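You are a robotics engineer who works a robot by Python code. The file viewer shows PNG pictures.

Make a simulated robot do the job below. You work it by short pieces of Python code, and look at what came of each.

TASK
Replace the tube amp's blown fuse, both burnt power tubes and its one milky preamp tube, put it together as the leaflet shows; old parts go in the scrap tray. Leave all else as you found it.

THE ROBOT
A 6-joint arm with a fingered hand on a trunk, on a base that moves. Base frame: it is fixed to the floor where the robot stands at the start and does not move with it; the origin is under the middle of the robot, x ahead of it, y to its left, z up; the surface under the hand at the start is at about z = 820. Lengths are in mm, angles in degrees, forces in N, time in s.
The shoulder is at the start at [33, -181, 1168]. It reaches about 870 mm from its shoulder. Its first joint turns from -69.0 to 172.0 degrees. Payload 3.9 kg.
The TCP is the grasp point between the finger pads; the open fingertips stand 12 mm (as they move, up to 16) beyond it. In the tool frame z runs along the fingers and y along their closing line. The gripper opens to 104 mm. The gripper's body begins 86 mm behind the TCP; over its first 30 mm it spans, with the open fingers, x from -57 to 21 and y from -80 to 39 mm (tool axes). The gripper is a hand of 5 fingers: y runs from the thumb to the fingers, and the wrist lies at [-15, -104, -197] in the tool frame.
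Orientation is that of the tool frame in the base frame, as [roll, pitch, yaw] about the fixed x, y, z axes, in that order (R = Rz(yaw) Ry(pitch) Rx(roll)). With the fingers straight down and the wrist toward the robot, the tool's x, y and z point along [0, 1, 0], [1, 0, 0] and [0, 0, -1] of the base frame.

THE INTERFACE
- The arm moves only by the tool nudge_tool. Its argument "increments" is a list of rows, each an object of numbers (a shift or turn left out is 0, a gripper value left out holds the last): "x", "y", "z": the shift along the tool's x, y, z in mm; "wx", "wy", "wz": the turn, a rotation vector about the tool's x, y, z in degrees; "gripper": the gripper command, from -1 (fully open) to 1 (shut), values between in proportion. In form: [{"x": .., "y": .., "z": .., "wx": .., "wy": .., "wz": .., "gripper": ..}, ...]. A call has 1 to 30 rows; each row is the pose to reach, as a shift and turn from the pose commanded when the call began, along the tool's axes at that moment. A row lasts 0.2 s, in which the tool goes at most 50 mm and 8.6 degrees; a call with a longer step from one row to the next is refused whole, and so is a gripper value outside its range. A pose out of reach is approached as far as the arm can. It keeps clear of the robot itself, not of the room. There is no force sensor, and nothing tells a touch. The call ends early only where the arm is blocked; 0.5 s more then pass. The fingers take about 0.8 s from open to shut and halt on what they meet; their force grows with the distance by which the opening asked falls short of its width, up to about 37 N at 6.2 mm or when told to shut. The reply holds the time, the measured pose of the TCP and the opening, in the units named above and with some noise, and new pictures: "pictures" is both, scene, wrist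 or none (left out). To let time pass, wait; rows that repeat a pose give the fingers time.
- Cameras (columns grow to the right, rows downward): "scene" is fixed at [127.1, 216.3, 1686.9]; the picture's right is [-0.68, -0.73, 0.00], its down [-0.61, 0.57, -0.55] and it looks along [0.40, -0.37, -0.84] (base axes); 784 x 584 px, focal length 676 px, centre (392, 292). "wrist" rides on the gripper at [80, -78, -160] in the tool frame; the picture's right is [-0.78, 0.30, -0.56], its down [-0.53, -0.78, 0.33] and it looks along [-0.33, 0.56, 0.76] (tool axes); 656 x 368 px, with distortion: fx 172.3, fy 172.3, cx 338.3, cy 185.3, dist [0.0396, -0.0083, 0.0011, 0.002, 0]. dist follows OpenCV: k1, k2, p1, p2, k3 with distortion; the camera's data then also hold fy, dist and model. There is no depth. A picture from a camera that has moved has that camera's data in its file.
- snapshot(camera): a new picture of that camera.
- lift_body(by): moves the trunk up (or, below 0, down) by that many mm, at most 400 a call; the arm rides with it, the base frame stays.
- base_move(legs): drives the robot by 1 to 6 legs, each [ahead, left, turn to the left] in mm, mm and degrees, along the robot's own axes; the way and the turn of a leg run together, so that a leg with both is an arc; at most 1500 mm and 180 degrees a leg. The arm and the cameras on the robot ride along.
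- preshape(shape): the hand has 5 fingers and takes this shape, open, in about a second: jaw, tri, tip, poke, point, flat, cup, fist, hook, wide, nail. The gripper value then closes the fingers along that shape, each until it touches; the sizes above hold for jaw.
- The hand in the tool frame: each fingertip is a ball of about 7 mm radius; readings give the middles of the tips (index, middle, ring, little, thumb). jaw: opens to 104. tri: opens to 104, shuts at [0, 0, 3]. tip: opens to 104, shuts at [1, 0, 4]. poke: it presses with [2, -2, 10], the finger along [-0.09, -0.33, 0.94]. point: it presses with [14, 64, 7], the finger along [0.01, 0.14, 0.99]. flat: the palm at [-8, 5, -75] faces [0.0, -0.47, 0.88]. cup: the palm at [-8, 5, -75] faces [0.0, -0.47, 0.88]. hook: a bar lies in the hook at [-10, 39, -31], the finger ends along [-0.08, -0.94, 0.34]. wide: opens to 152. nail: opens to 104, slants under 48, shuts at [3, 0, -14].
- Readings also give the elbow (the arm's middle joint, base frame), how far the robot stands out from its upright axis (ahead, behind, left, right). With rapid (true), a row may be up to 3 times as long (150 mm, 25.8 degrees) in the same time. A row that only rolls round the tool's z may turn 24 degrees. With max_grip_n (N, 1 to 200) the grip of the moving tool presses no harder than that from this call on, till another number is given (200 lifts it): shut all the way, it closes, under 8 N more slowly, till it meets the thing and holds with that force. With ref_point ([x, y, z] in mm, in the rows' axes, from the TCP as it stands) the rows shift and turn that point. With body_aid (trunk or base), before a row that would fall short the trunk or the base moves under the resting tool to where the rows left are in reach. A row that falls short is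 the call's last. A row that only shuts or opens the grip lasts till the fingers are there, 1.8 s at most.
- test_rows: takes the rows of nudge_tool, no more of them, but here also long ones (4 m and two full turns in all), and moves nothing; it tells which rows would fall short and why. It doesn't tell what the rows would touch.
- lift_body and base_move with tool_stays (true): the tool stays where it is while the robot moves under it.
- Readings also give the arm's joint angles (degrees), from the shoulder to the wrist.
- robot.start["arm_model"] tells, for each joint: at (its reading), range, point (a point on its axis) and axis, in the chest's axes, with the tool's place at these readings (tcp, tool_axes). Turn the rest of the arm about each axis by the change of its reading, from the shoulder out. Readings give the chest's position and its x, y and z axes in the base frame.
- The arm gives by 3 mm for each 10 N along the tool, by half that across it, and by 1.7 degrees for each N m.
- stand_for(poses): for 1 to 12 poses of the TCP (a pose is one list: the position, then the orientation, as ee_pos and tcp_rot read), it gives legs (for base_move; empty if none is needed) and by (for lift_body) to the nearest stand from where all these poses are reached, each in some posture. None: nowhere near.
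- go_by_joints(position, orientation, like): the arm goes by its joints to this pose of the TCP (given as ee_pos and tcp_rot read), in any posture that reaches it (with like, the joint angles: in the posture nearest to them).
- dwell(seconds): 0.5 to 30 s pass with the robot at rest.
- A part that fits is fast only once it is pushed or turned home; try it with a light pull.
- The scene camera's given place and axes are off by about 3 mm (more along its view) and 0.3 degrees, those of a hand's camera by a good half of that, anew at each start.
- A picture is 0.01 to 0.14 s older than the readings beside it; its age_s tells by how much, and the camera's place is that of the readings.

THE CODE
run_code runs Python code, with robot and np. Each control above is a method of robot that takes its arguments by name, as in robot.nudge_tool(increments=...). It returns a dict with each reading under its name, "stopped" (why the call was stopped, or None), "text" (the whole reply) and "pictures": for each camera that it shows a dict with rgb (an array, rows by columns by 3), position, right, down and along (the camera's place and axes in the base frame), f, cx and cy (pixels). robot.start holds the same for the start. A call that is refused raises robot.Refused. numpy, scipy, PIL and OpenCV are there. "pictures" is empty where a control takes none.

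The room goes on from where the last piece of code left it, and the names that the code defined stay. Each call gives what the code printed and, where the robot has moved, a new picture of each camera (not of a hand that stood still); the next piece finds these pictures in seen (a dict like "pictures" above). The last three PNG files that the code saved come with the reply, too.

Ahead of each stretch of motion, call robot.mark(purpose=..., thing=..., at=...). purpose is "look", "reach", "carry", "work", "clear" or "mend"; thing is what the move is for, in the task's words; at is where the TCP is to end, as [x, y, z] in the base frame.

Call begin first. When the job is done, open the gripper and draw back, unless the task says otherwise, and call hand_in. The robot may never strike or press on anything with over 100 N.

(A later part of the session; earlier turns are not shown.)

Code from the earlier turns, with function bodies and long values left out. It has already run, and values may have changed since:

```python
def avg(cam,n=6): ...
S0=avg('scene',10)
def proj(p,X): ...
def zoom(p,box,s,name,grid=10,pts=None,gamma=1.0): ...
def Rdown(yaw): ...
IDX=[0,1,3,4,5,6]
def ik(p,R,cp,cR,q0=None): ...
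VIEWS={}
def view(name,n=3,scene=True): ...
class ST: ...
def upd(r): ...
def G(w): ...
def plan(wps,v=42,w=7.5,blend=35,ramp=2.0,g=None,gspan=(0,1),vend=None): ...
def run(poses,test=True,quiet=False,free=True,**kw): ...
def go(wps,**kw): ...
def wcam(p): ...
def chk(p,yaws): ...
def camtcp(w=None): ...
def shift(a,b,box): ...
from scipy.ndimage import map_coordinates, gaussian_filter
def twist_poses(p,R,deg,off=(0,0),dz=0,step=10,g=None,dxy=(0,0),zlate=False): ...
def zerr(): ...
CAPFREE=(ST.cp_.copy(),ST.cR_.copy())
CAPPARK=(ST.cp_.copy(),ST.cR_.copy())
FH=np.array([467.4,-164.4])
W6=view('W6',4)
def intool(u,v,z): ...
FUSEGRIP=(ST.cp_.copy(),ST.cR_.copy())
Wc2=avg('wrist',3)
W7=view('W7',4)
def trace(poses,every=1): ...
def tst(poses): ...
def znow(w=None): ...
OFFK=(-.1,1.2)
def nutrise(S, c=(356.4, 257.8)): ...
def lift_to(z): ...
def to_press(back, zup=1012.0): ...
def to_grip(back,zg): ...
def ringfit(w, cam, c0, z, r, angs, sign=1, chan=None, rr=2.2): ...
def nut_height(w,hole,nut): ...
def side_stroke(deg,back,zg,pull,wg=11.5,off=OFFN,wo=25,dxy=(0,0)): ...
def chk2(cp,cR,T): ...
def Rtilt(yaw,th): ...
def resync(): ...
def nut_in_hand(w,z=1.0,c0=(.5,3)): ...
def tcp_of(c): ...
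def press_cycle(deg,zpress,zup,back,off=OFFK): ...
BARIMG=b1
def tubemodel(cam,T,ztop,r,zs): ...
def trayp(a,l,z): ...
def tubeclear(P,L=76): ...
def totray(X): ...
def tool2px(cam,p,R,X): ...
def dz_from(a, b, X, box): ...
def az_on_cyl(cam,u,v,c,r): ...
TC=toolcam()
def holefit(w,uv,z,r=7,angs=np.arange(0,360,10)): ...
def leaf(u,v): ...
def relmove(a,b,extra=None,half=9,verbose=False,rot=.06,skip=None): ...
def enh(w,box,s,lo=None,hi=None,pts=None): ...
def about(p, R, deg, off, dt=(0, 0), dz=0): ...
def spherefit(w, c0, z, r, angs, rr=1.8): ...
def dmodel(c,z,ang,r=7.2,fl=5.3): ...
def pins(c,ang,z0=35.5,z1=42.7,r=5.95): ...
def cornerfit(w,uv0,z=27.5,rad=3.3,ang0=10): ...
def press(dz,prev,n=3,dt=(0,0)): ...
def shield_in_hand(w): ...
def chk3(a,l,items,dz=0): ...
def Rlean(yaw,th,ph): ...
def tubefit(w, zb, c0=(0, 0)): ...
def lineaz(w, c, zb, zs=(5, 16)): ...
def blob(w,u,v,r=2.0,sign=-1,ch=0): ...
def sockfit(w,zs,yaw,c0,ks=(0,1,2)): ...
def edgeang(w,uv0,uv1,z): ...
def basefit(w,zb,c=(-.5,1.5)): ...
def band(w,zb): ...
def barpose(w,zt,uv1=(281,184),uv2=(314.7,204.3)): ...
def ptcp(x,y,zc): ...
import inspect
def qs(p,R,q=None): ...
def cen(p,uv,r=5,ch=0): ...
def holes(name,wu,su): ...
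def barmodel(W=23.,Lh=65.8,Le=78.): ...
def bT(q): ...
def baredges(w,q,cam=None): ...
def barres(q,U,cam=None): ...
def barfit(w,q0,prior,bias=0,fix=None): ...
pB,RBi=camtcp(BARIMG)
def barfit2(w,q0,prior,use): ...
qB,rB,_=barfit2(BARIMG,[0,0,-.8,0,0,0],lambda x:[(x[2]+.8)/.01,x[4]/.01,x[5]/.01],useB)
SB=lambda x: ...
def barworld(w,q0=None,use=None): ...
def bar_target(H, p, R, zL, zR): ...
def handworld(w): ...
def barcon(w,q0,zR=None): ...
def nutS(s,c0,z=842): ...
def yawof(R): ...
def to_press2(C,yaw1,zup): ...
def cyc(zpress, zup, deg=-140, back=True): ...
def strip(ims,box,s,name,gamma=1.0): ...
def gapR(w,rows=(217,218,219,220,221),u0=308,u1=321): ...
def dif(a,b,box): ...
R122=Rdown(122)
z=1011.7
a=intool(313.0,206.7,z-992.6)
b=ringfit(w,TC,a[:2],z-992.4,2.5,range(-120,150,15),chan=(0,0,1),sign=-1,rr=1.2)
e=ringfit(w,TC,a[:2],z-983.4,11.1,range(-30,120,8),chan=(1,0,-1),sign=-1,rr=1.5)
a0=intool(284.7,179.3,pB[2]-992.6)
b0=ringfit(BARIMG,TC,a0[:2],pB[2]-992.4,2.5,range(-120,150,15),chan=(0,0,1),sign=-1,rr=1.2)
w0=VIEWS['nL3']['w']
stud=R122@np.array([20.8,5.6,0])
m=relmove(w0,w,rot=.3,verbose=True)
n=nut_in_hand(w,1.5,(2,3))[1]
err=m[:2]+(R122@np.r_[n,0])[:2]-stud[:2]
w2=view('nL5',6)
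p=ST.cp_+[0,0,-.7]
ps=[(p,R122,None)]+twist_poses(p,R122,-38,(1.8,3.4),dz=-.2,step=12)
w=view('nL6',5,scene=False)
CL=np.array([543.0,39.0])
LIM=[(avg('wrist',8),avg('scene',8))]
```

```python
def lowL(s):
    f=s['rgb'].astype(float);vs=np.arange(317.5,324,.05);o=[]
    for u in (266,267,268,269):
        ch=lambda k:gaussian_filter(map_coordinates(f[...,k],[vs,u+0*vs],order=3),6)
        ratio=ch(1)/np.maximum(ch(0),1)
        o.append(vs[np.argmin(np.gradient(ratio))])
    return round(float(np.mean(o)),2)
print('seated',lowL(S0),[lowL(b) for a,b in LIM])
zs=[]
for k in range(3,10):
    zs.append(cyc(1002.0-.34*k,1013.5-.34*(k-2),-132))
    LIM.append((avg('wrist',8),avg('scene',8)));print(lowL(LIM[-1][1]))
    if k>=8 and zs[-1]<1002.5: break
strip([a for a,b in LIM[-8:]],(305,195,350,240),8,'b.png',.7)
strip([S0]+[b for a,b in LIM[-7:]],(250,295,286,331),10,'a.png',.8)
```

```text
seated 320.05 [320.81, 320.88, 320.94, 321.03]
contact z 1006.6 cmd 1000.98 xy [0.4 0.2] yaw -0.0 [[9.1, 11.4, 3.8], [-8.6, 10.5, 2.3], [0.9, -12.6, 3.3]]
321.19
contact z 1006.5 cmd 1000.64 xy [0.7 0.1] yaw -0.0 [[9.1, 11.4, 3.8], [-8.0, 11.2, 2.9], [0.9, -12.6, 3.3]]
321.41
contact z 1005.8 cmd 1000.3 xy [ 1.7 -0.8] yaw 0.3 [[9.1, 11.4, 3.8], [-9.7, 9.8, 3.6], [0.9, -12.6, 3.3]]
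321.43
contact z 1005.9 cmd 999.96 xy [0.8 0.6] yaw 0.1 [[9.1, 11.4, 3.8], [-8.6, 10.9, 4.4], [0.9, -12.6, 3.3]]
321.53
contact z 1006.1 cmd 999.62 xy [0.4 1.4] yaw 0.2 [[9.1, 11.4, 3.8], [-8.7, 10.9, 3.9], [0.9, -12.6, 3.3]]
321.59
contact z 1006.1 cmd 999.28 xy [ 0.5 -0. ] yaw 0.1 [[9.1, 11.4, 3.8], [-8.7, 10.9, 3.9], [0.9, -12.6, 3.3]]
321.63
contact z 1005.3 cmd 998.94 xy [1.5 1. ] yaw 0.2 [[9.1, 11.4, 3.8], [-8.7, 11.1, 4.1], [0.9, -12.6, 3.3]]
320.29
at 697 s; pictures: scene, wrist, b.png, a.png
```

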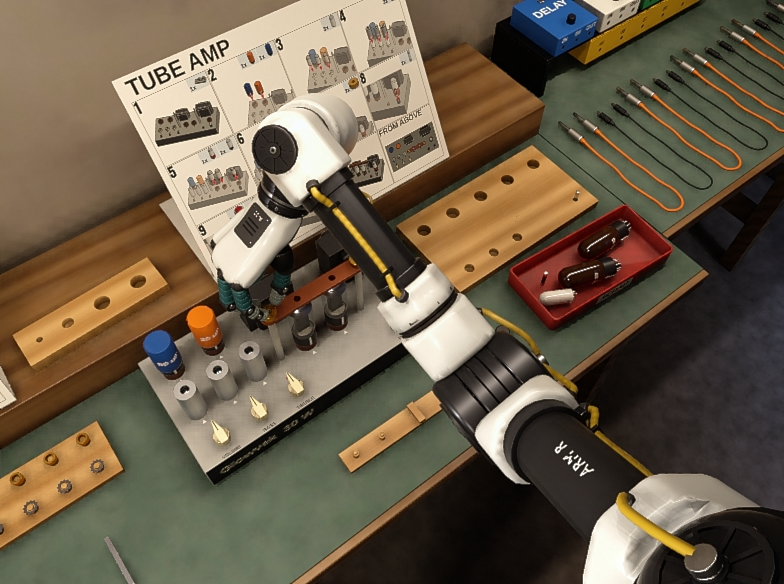

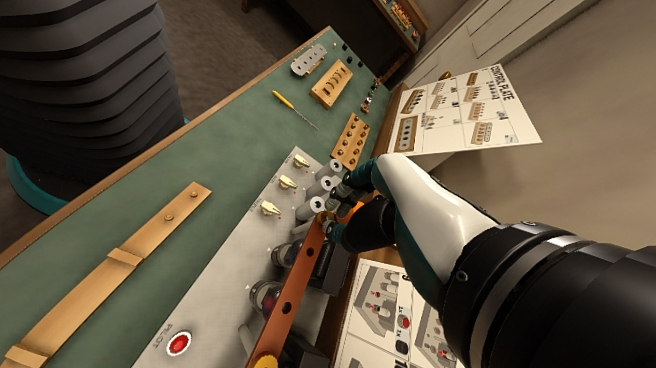

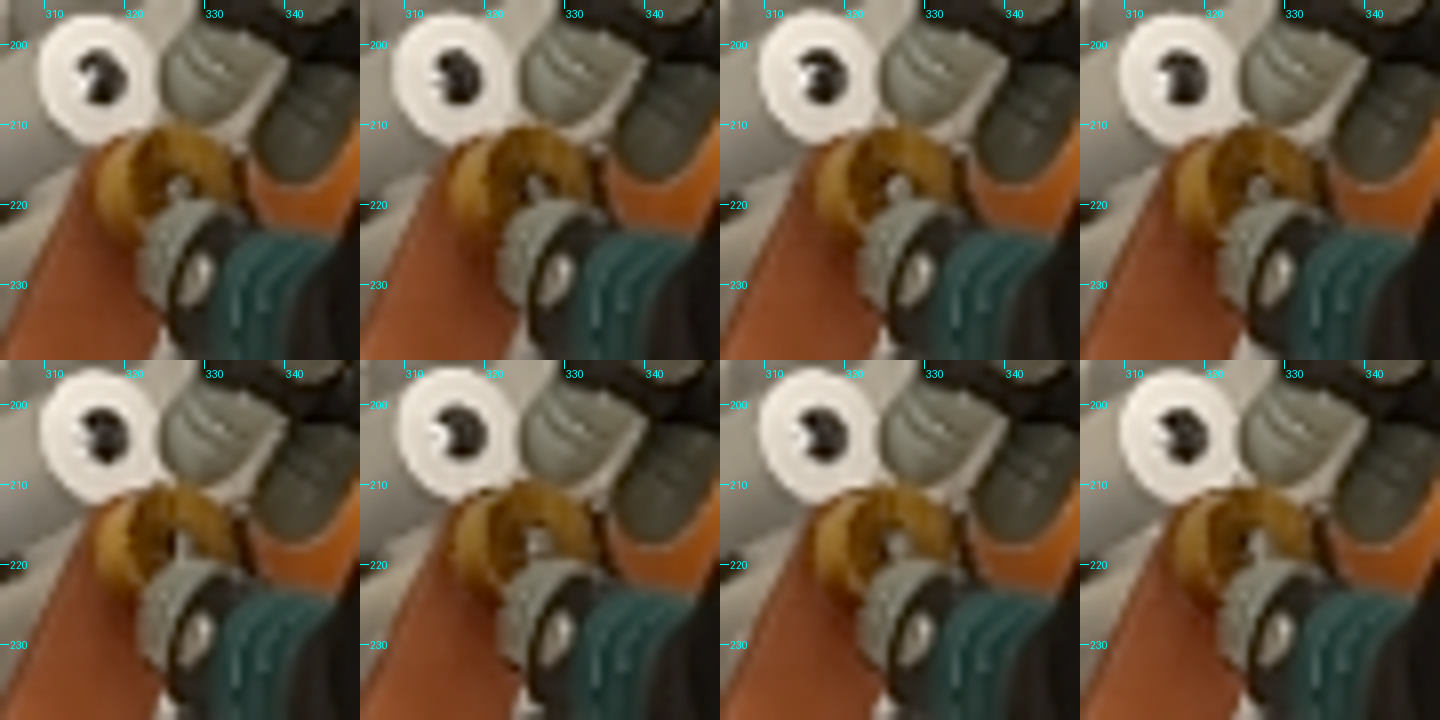

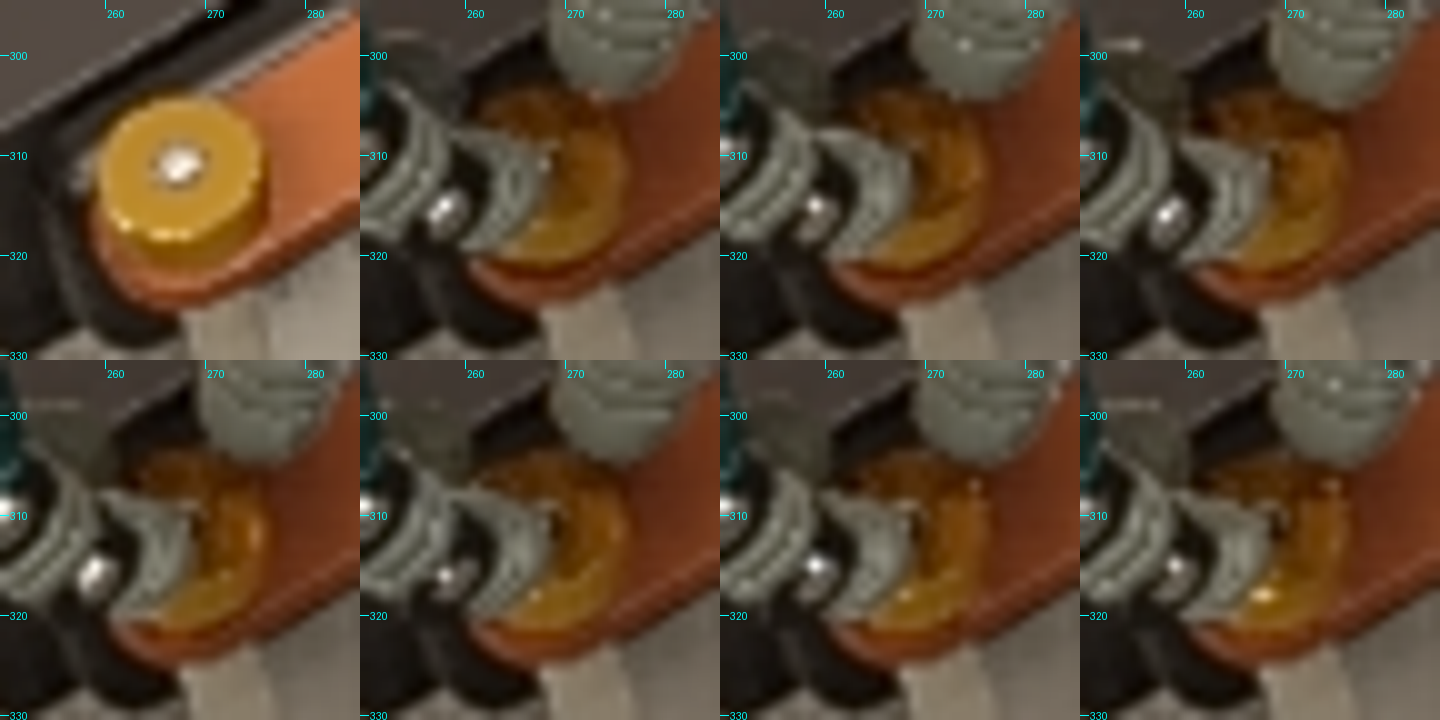

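```python
for k in range(10,12):
    zs.append(cyc(max(998.4,1002.0-.34*k),1010.6,-132,back=False))
    if zs[-1]<1003 or k==11: break
    run(twist_poses(ST.cp_,ST.cR_,132,OFFK,step=21),quiet=True)
    LIM.append((avg('wrist',8),avg('scene',8)));print(lowL(LIM[-1][1]))
w=avg('wrist',8)
zoom(w,(305,190,355,240),18,'b.png',gamma=.7)
print(yawof(ST.cR_))
```

```text
contact z 1003.7 cmd 998.6 xy [1.6 0.5] yaw 0.1 [[9.1, 11.4, 3.8], [-8.9, 10.8, 3.1], [0.9, -12.6, 3.3]]
320.24
contact z 1001.7 cmd 998.4 xy [-1.3  0.8] yaw -0.1 [[9.1, 11.4, 3.8], [-9.2, 14.6, 4.7], [0.9, -12.6, 3.3]]
44.000000000000014
at 707 s; pictures: scene, wrist, b.png
```

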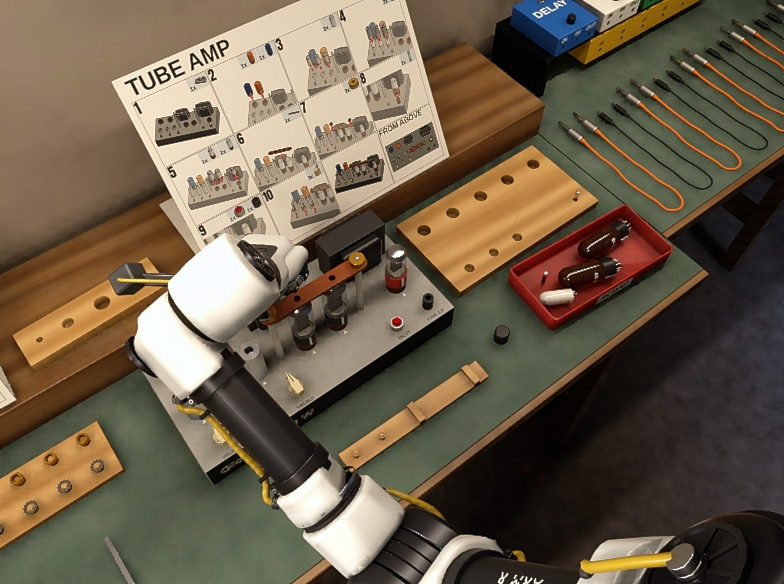

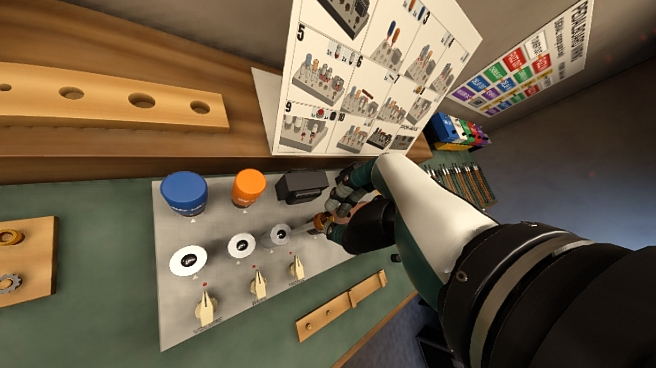

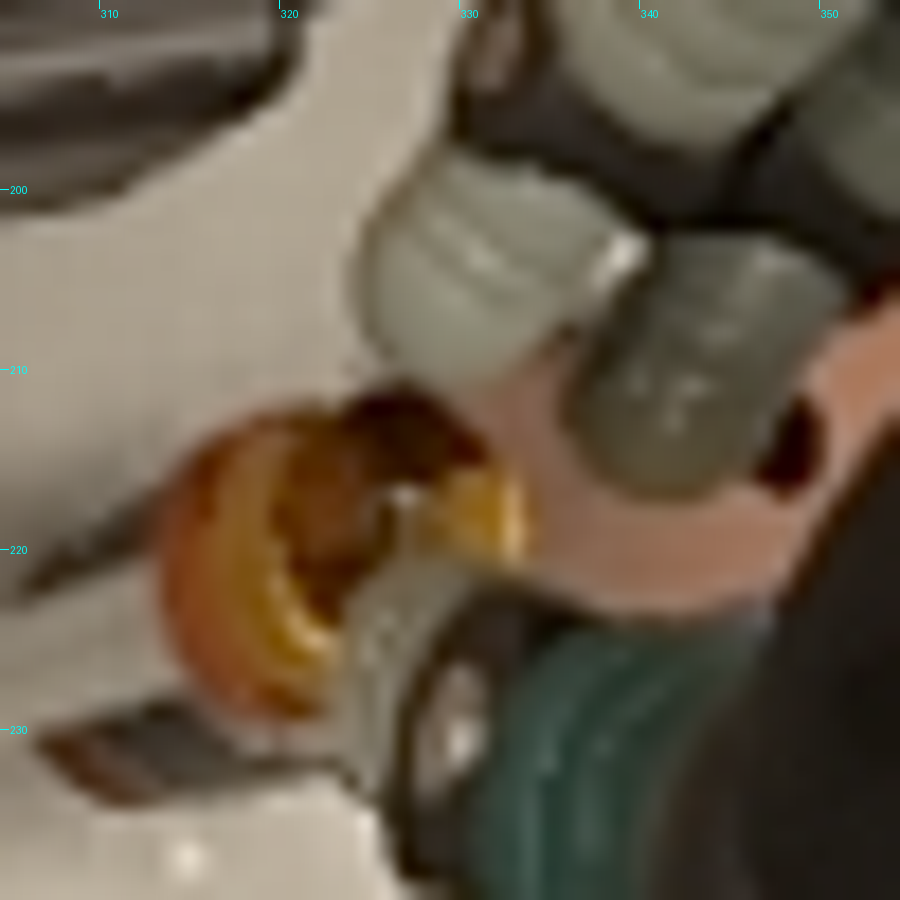

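```python
robot.mark(purpose='work',thing='left thumb nut',at=[CL[0],CL[1],993])
ps=twist_poses(ST.cp_,ST.cR_,121-yawof(ST.cR_),OFFK,step=20);n=len(ps)
ps=[(p,R,G(9+(26-9)*(i+1)/n)) for i,(p,R,g) in enumerate(ps)]
p,R,_=ps[-1];pg=np.r_[(np.r_[CL,0]-R@np.array([-.1,1.9,0]))[:2],992.8]
ps+=[(p+(pg-p)*f,R,None) for f in (.3,.75,1)]
run(ps)
w=view('nL7',6);z=znow();a=nut_in_hand(w,z-991.7,(0,2));print(z,a,ST.tips[[0,1,4]].tolist())
assert z<994.5 and np.linalg.norm(a[0]-np.array([-.3,1.9]))<2.2
p=ST.cp_.copy();R=ST.cR_.copy()
run([(p,R,G(18)),(p,R,G(11.5)),(p,R,None)],max_grip_n=18)
wa=avg('wrist',8);print(ST.tips[[0,1,4]].tolist())
run(twist_poses(p,R,-35,(-.1,1.9),step=10))
wb=avg('wrist',8);print(ST.tips[[0,1,4]].tolist(),znow())
strip([w,wa,wb],(315,190,360,235),10,'b.png',.7)
```

```text
pos [541.6  38.4 993.1] rot [-179.8, -0.2, 121.3] w 25.9 | err [0.28 0.29 0.3 ] [0.07 0.27 0.3 ] | q [ 20.  19.   0. 105.  32. -89. -15.] chest z 1337.1
992.7133020827944 (array([-0.2,  3.8]), array([0.3, 3.2]), np.float64(0.98), np.float64(0.54)) [[9.4, 19.1, 3.4], [-8.9, 19.9, 3.9], [0.2, -21.0, 3.1]]
pos [ 540.1   37.9 1000.2] rot [179.8, 0.3, 121.1] w 13.6 | err [-1.22 -0.21  7.4 ] [-0.15 -0.33  0.1 ] | q [ 20.  19.   0. 106.  32. -89. -15.] chest z 1337.3
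[[8.2, 10.6, 3.0], [-9.2, 13.1, 3.3], [1.2, -6.1, 0.4]]
pos [540.6  39.6 999.6] rot [179.7, 0.2, 86.0] w 13.6 | err [-0.51  0.37  6.8 ] [-0.22 -0.29  0.  ] | q [ 19.   5.   0. 107.  -2. -89.  10.] chest z 1337.4
[[8.0, 10.1, 3.7], [-9.0, 14.8, 2.5], [-2.7, -4.2, -0.2]] 1000.0949692537495
at 713 s; pictures: scene, wrist, b.png
```

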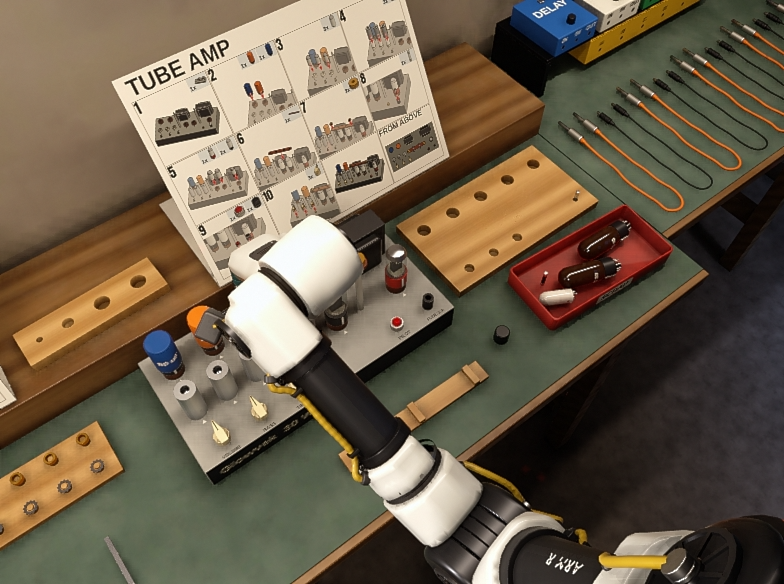

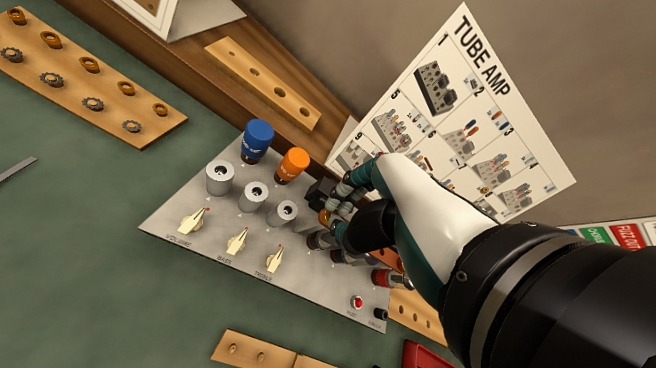

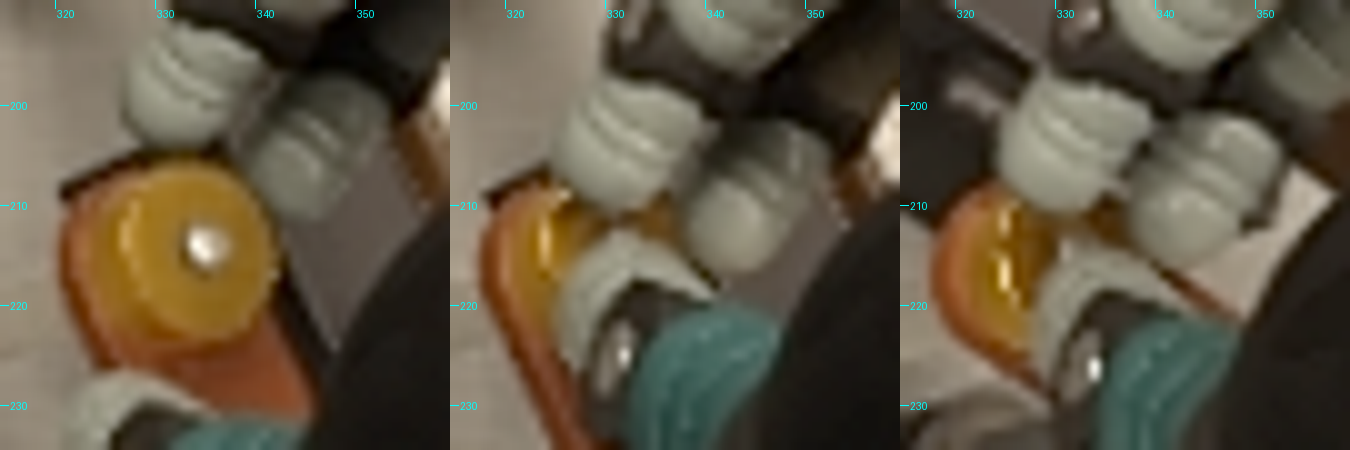

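```python
robot.mark(purpose='mend',thing='left thumb nut',at=[CL[0],CL[1],992.4])
p=ST.cp_.copy();R=ST.cR_.copy();pu=np.r_[p[:2],1001.]
ps=[(np.r_[p[:2],997.],R,None),(pu,R,G(18)),(pu,R,G(26))]+twist_poses(pu,R,20,(-.1,1.9),step=12)
p2,R2_,_=ps[-1];pg=np.r_[p2[:2],992.2]+R2_@np.array([0,.6,0])
ps+=[(p2+(pg-p2)*f,R2_,None) for f in (.45,1)]
run(ps)
w=view('nL8',6);z=znow();a=nut_in_hand(w,z-991.7,(0,2));print(z,a,ST.tips[[0,1,4]].tolist())
p=ST.cp_.copy();R=ST.cR_.copy()
run([(p,R,G(18)),(p,R,G(12)),(p,R,None)],max_grip_n=16)
wa=avg('wrist',8);z=znow();print(z,ST.tips[[0,1,4]].tolist())
ims=[w,wa]
if z<994.5:
    run(twist_poses(p,R,-26,(-.1,1.9),step=10))
    wb=avg('wrist',8);print(ST.tips[[0,1,4]].tolist(),znow());ims.append(wb)
strip(ims,(315,190,360,235),10,'b.png',.7)
```

```text
pos [541.8  38.5 991.5] rot [-179.6, 0.0, 106.0] w 25.2 | err [ 0.08 -0.24 -0.7 ] [-0.11  0.38 -0.  ] | q [ 19.  13.   0. 107.  18. -88.  -4.] chest z 1338.3
991.9833859111989 (array([-0. ,  2.6]), array([0.4, 1.9]), np.float64(0.95), np.float64(0.36)) [[8.4, 19.7, 4.3], [-9.7, 19.8, 4.6], [-0.7, -20.9, 3.2]]
pos [538.6  38.3 995.1] rot [-179.7, 0.0, 105.9] w 12.7 | err [-3.12 -0.44  2.9 ] [-0.08  0.29 -0.1 ] | q [ 19.  13.   0. 107.  18. -89.  -3.] chest z 1336.8
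994.3502929060171 [[8.9, 12.2, 3.0], [-10.4, 10.3, 2.1], [0.6, -8.7, 0.9]]
pos [541.9  40.7 994.4] rot [179.8, -0.2, 80.1] w 13.6 | err [0.18 1.11 2.2 ] [ 0.16 -0.23  0.1 ] | q [ 19.   3.   0. 105.  -7. -89.  15.] chest z 1338.3
[[9.2, 13.3, 4.5], [-9.1, 14.3, 4.4], [-0.1, -13.4, 3.3]] 994.199398046675
at 718 s; pictures: scene, wrist, b.png
```

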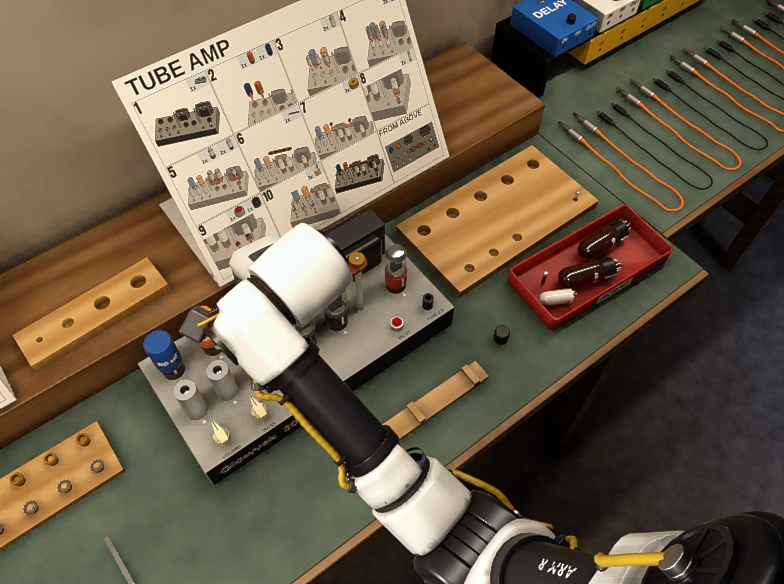

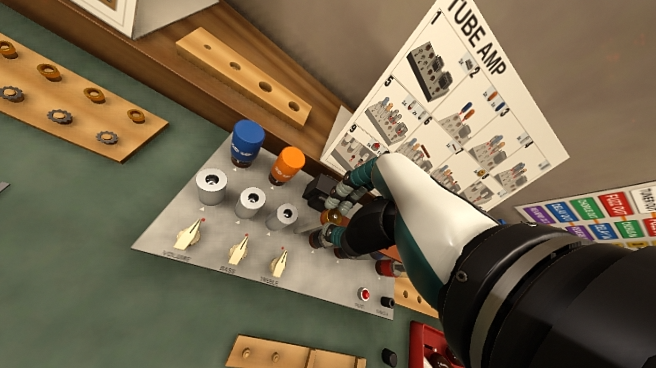

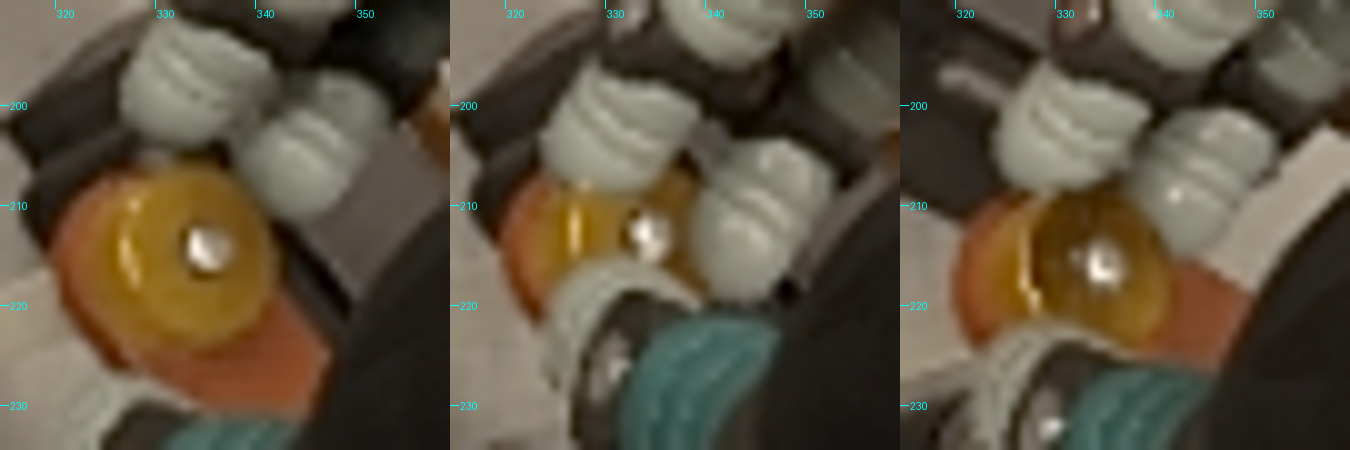

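```python
print(FUSEGRIP,CAPPARK,CAPFREE,FH)
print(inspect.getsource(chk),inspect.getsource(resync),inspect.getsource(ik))
strip([W6,Wc2,W7],(300,180,370,250),7,'b.png',.7)
```

```text
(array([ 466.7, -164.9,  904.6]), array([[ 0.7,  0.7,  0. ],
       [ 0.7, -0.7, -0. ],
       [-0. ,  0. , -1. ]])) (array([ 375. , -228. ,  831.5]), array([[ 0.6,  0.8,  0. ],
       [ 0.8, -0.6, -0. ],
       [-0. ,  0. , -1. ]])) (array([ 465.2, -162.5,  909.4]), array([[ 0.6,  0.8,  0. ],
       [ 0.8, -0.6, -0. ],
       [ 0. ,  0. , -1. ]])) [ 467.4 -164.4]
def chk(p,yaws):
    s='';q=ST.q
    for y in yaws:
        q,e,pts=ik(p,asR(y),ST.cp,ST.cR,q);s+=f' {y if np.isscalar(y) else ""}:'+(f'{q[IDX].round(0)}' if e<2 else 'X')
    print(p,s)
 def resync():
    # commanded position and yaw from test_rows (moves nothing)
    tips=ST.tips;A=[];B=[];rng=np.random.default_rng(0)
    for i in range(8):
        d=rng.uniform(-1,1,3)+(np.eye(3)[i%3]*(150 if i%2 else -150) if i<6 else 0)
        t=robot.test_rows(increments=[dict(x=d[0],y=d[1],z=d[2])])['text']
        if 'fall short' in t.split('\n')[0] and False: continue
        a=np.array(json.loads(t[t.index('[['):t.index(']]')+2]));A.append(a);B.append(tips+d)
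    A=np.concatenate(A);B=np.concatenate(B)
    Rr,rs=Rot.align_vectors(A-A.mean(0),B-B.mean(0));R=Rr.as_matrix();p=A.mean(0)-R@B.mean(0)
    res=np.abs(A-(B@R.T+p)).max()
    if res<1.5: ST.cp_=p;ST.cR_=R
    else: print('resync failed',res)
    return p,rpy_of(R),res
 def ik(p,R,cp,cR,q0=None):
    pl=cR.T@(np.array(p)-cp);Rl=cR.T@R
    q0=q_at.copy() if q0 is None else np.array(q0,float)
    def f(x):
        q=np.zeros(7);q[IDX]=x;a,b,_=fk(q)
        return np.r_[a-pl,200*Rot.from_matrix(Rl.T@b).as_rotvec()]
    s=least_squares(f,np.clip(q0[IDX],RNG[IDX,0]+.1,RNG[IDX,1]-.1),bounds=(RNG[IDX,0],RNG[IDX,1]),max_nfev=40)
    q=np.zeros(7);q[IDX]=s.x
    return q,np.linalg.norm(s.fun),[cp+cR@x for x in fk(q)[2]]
at 718 s; pictures: b.png
```

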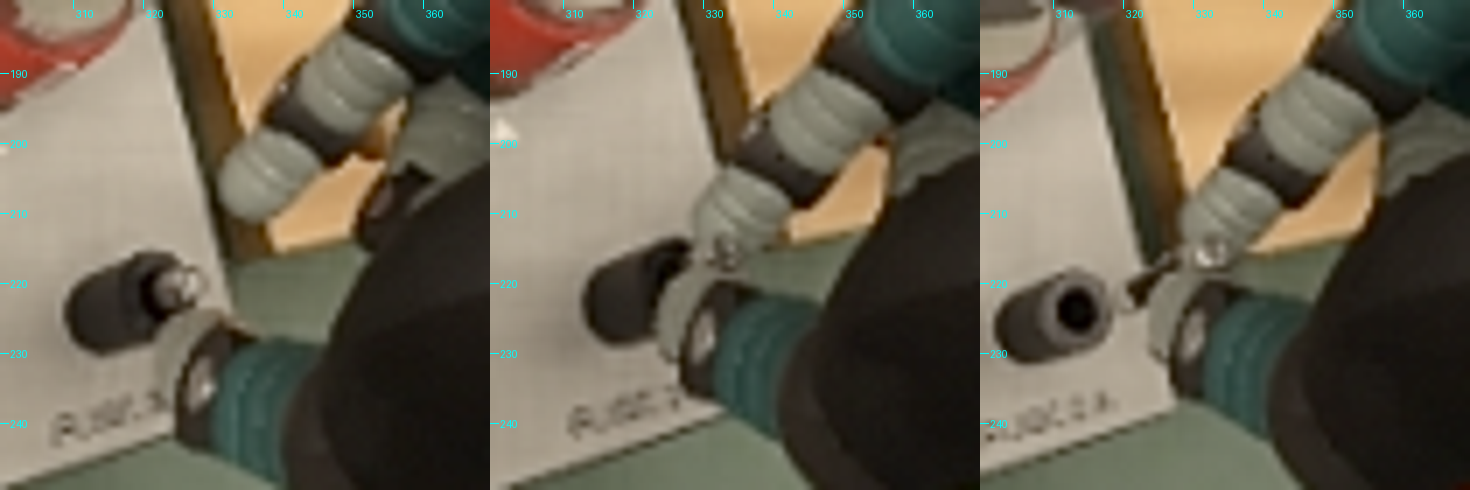

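```python
h=np.radians(6.9);Rh=np.array([[np.cos(h),-np.sin(h),0],[np.sin(h),np.cos(h),0],[0,0,1]])
q0=np.zeros(7);q0[IDX]=[-10,40,100,10,-60,40]
poses=[((465,-503,856),45),((465,-503,856),55),((465,-503,856),70),((465,-503,895),45),((465,-503,895),55),((465,-503,895),70),((480,-400,900),55),((470,-300,920),50),((465,-230,945),45),((467,-165,945),45),((467,-165,905),45),((467,-165,905),-10),((467,-165,905),54),((467,-165,935),54),((375,-228,832),54),((375,-228,870),54),((410,-195,925),54),((541,-61,1020),80),((560,-250,1000),70),((520,-400,930),60)]
for nm,leg in (('A',(-12,-99)),('C',(18,-100)),('D',(0,-130)),('E',(-10,-160))):
    cp=ST.cp+Rh@np.array([leg[0],leg[1],0]);print(nm)
    for p,y in poses:
        q,e,_=ik(np.array(p,float),Rdown(y),cp,ST.cR,q0);print('   ',p,y,q[IDX].round(0),round(e,1))
```

```text
A
    (465, -503, 856) 45 [ 12.  47.  51.  27. -43.  35.] 0.0
    (465, -503, 856) 55 [ 12.  49.  51.  38. -40.  19.] 0.0
    (465, -503, 856) 70 [ 16.  51.  45.  58. -40. -11.] 0.0
    (465, -503, 895) 45 [  7.  52.  61.  30. -48.  40.] 0.0
    (465, -503, 895) 55 [  6.  54.  61.  40. -44.  26.] 0.0
    (465, -503, 895) 70 [  8.  57.  56.  59. -42.  -1.] 0.0
    (480, -400, 900) 55 [ -2.  50.  82.  25. -54.  45.] 0.0
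    (470, -300, 920) 50 [ -4.  42.  99.  11. -72.  58.] 0.0
    (465, -230, 945) 45 [  1.  29. 108.  -2. -87.  57.] 0.0
    (467, -165, 945) 45 [  5.  14. 108. -15. -90.  51.] 0.0
    (467, -165, 905) 45 [  3.  13. 103. -17. -83.  53.] 0.0
    (467, -165, 905) -10 [  19.    5.   81.  -32. -108.   97.] 0.0
    (467, -165, 905) 54 [  1.  16. 105. -10. -80.  46.] 0.0
    (467, -165, 935) 54 [  2.  17. 110.  -9. -85.  45.] 0.0
    (375, -228, 832) 54 [-21.  28. 106.  -5. -62.  61.] 0.0
    (375, -228, 870) 54 [-23.  34. 114.  -2. -68.  63.] 0.0
    (410, -195, 925) 54 [-12.  28. 118.  -2. -82.  55.] 0.0
    (541, -61, 1020) 80 [ 21.   4. 107.  -6. -93.  15.] 0.0
    (560, -250, 1000) 70 [ 18.  35.  94.  18. -79.  28.] 0.0
    (520, -400, 930) 60 [  9.  48.  76.  29. -57.  33.] 0.0
C
    (465, -503, 856) 45 [  1.  51.  60.  30. -42.  42.] 0.0
    (465, -503, 856) 55 [  0.  53.  59.  41. -38.  26.] 0.0
    (465, -503, 856) 70 [  3.  56.  55.  62. -37.  -4.] 0.0
    (465, -503, 895) 45 [ -5.  58.  68.  34. -45.  48.] 0.0
    (465, -503, 895) 55 [ -7.  60.  68.  44. -40.  34.] 0.0
    (465, -503, 895) 70 [ -5.  63.  64.  64. -37.   6.] 0.0
    (480, -400, 900) 55 [-13.  57.  88.  27. -50.  54.] 0.0
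    (470, -300, 920) 50 [-13.  48. 105.  13. -69.  65.] 0.0
    (465, -230, 945) 45 [ -6.  33. 114.   1. -87.  62.] 0.0
    (467, -165, 945) 45 [ -0.  16. 114. -14. -92.  52.] 0.0
    (467, -165, 905) 45 [ -2.  14. 109. -16. -84.  54.] 0.0
    (467, -165, 905) -10 [  14.    6.   88.  -32. -110.   96.] 0.0
    (467, -165, 905) 54 [ -5.  17. 111. -10. -80.  48.] 0.0
    (467, -165, 935) 54 [ -4.  19. 115.  -8. -86.  48.] 0.0
    (375, -228, 832) 54 [-28.  31. 110.  -6. -60.  65.] 0.0
    (375, -228, 870) 54 [-30.  38. 117.  -2. -66.  69.] 0.0
    (410, -195, 925) 54 [-19.  32. 123.  -1. -81.  60.] 0.0
    (541, -61, 1020) 80 [ 17.   5. 114.  -6. -95.  15.] 0.0
    (560, -250, 1000) 70 [ 10.  40. 102.  22. -78.  34.] 0.0
    (520, -400, 930) 60 [ -2.  55.  84.  32. -54.  40.] 0.0
D
    (465, -503, 856) 45 [  1.  49.  65.  25. -46.  47.] 0.0
    (465, -503, 856) 55 [ -1.  51.  65.  34. -41.  33.] 0.0
    (465, -503, 856) 70 [  0.  54.  62.  54. -37.   6.] 0.0
    (465, -503, 895) 45 [ -4.  55.  73.  29. -49.  52.] 0.0
    (465, -503, 895) 55 [ -6.  58.  73.  37. -43.  40.] 0.0
    (465, -503, 895) 70 [ -7.  61.  70.  55. -38.  15.] 0.0
    (480, -400, 900) 55 [ -8.  51.  90.  22. -56.  53.] 0.0
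    (470, -300, 920) 50 [ -6.  39. 105.   7. -75.  59.] 0.0
    (465, -230, 945) 45 [ -0.  23. 112.  -7. -90.  56.] 0.0
    (467, -165, 945) 45 [  4.   8. 111. -21. -91.  48.] 0.0
    (467, -165, 905) 45 [  1.   7. 106. -22. -84.  51.] 0.0
    (467, -165, 905) -10 [  17.    1.   85.  -37. -110.   96.] 0.0
    (467, -165, 905) 54 [ -1.  10. 108. -16. -81.  44.] 0.0
    (467, -165, 935) 54 [  1.  10. 113. -15. -87.  43.] 0.0
    (375, -228, 832) 54 [-22.  23. 110. -10. -64.  59.] 0.0
    (375, -228, 870) 54 [-23.  27. 117.  -7. -71.  60.] 0.0
    (410, -195, 925) 54 [-12.  20. 122.  -9. -84.  51.] 0.0
    (541, -61, 1020) 80 [ 20.  -2. 109. -12. -94.  12.] 0.0
    (560, -250, 1000) 70 [ 15.  32. 100.  15. -82.  30.] 0.0
    (520, -400, 930) 60 [  2.  49.  85.  27. -59.  40.] 0.0
E
    (465, -503, 856) 45 [ -1.  47.  70.  20. -49.  51.] 0.0
    (465, -503, 856) 55 [ -2.  50.  71.  29. -44.  39.] 0.0
    (465, -503, 856) 70 [ -3.  53.  69.  46. -39.  16.] 0.0
    (465, -503, 895) 45 [ -5.  53.  78.  24. -53.  55.] 0.0
    (465, -503, 895) 55 [ -7.  56.  78.  32. -47.  45.] 0.0
    (465, -503, 895) 70 [ -9.  60.  77.  48. -39.  23.] 0.0
    (480, -400, 900) 55 [ -6.  46.  92.  18. -61.  53.] 0.0
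    (470, -300, 920) 50 [ -3.  31. 106.   2. -79.  56.] 0.0
    (465, -230, 945) 45 [  3.  15. 111. -14. -91.  52.] 0.0
    (467, -165, 945) 45 [  6.   1. 109. -28. -90.  46.] 0.0
    (467, -165, 905) 45 [  4.   1. 104. -28. -84.  49.] 0.0
    (467, -165, 905) -10 [  19.   -3.   82.  -40. -109.   97.] 0.0
    (467, -165, 905) 54 [  2.   3. 107. -22. -81.  42.] 0.0
    (467, -165, 935) 54 [  3.   3. 111. -21. -86.  40.] 0.0
    (375, -228, 832) 54 [-19.  15. 110. -15. -66.  55.] 0.0
    (375, -228, 870) 54 [-19.  18. 117. -12. -73.  54.] 0.0
    (410, -195, 925) 54 [ -9.  10. 120. -16. -85.  45.] 0.0
    (541, -61, 1020) 80 [ 22.  -9. 106. -18. -92.  11.] 0.0
    (560, -250, 1000) 70 [ 18.  26. 100.   9. -85.  29.] 0.0
    (520, -400, 930) 60 [  4.  45.  88.  22. -63.  41.] 0.0
at 718 s; pictures: none, as the robot has not moved
```

```python
p=ST.cp_.copy();R=ST.cR_.copy()
robot.mark(purpose='clear',thing='left thumb nut',at=[p[0],p[1],1024])
run([(p+[0,0,1.5],R,G(20)),(p+[0,0,2],R,G(28)),(p+[0,0,8],R,None),(p+[0,0,20],R,None),(p+[0,0,29],R,None),(p+[0,0,32],R,None)])
robot.mark(purpose='reach',thing='new fuse',at=[465,-503,856])
r=robot.base_move(legs=[[-12,-99,0]]);upd(r);print(r['stopped'],r['robot x, y, heading'],r['ee_pos'],r['tcp_rot'])
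print(resync())
r=robot.preshape(shape='tip');upd(r);ST.g=-1.
s=avg('scene',10)
print('left nut vs first picture',shift(S0,s,(257,301,278,322)))
strip([S0,s],(250,295,286,331),16,'a.png')
zoom(s,(550,170,610,220),14,'b.png')
```

```text
pos [ 543.    40.1 1024.5] rot [-179.9, -0.2, 80.0] w 28.1 | err [1.28 0.51 0.3 ] [0.21 0.06 0.  ] | q [ 22.   3.   0. 108.  -7. -94.  14.] chest z 1338.3
None [-1.7, 145.7, 7.2] [542.3, -58.4, 1022.7] [-179.9, -0.2, 80.1]
(array([ 542.2,  -59.1, 1023. ]), array([-180. ,    0. ,   80.1]), np.float64(1.2184071086663835))
left nut vs first picture [-0.05000000074505806, 0.09000000357627869]
at 723 s; pictures: scene, wrist, a.png, b.png
```

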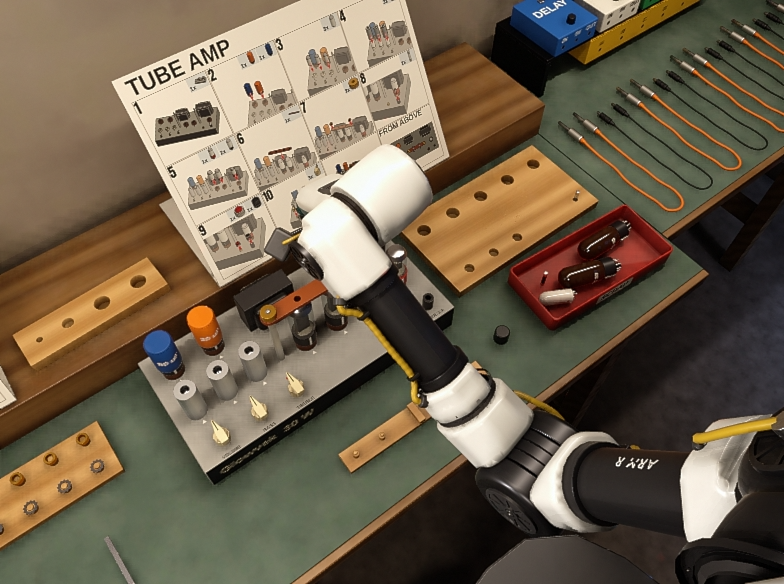

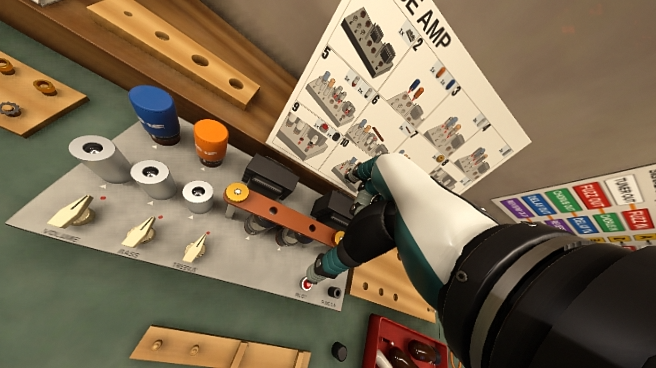

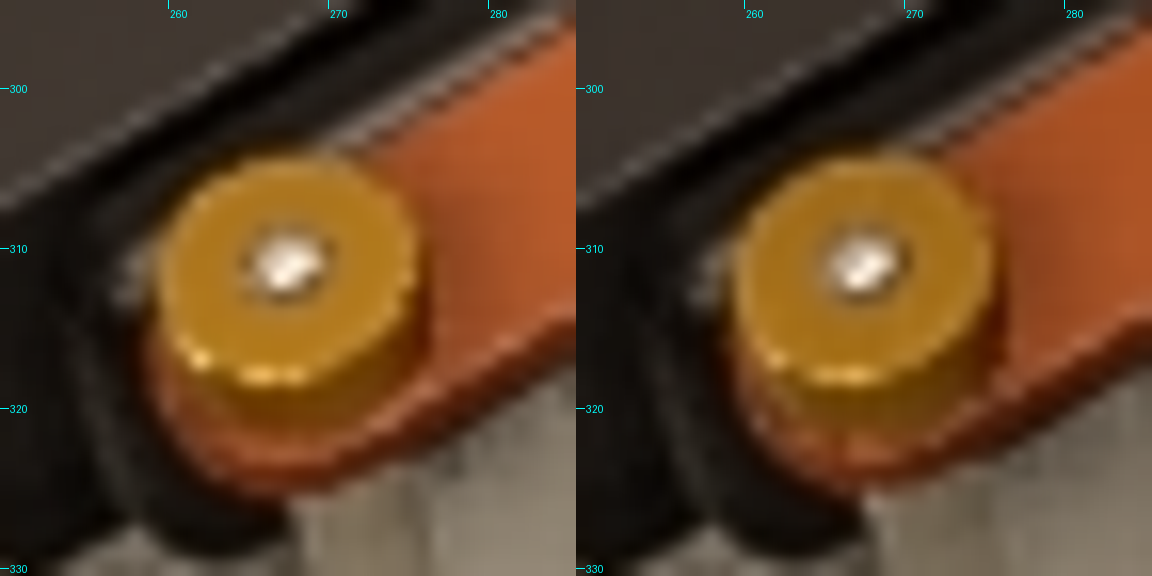

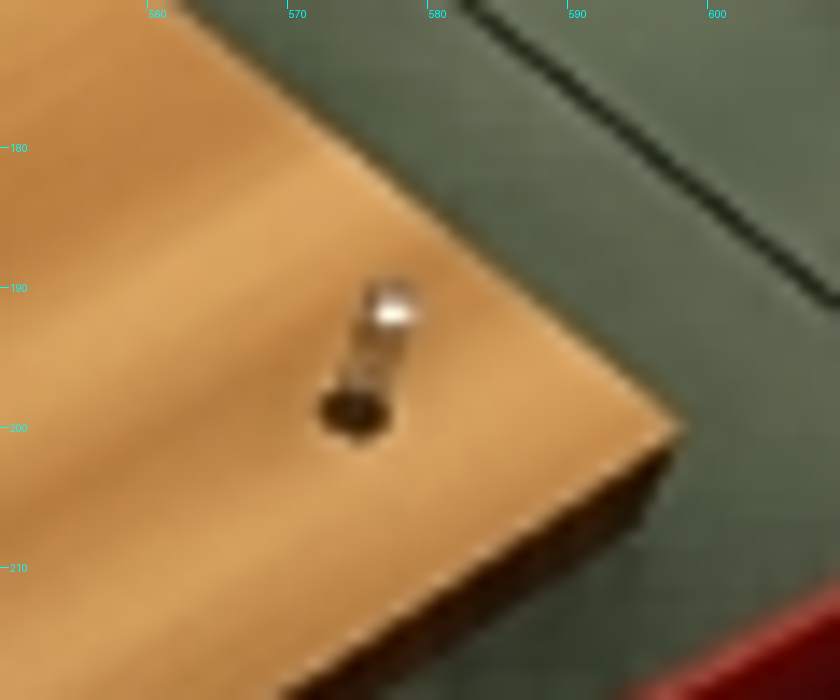

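```python
R47=Rdown(47)
hov=np.array([464.6,-503.3,880.])
P=plan([(np.array([545,-215,1015.]),Rdown(68),60),(np.array([490,-450,925.]),Rdown(50),50),(hov,R47)],v=45,ramp=2.5,g=G(22),gspan=(.2,.8))
trace(P,2);t=tst(P);print(t);assert t[0].startswith('every')
run(P)
w=view('f0',8);z=znow();print(z,ST.tips[[0,4]].tolist())
zoom(w,(295,185,365,255),14,'b.png',grid=10,pts=proj(wcam(w),np.array([[465.3,-504.3,838],[465.0,-502.9,857.7]])))
zoom(VIEWS['f0']['s'],(520,120,680,260),6,'a.png',grid=20)
```

```text
[ 542.  -68. 1023.] [ 22.   6. 107.  -5. -93.  16.] e0 elbow[ 182.  -41. 1045.]
[ 544. -134. 1019.] [ 19.  18. 106.   4. -91.  23.] e0 elbow[ 175. -111. 1053.]
[ 541. -217. 1010.] [ 15.  32. 102.  14. -85.  33.] e0 elbow[ 155. -188. 1077.]
[ 526. -295.  984.] [  9.  44.  97.  21. -75.  41.] e0 elbow[ 123. -245. 1107.]
[ 508. -372.  955.] [  4.  51.  88.  26. -64.  45.] e0 elbow[ 105. -276. 1133.]
[ 489. -447.  923.] [  4.  53.  74.  29. -55.  43.] e0 elbow[ 106. -284. 1143.]
[ 468. -497.  886.] [  7.  51.  60.  31. -47.  37.] e0 elbow[ 117. -277. 1139.]
[ 465. -503.  880.] [  8.  51.  58.  31. -45.  36.] e0 elbow[ 120. -275. 1138.]
['every row is in reach']
pos [ 464.3 -503.4  879.3] rot [179.8, -0.4, 47.0] w 22.6 | err [-0.3 -0.1 -0.7] [ 0.16 -0.42 -0.  ] | q [  5.  52.   0.  61.  31. -46.  39.] chest z 1337.5
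880.036142741135 [[1.2, 17.4, 3.7], [0.0, -17.2, 3.4]]
at 726 s; pictures: scene, wrist, b.png, a.png
```

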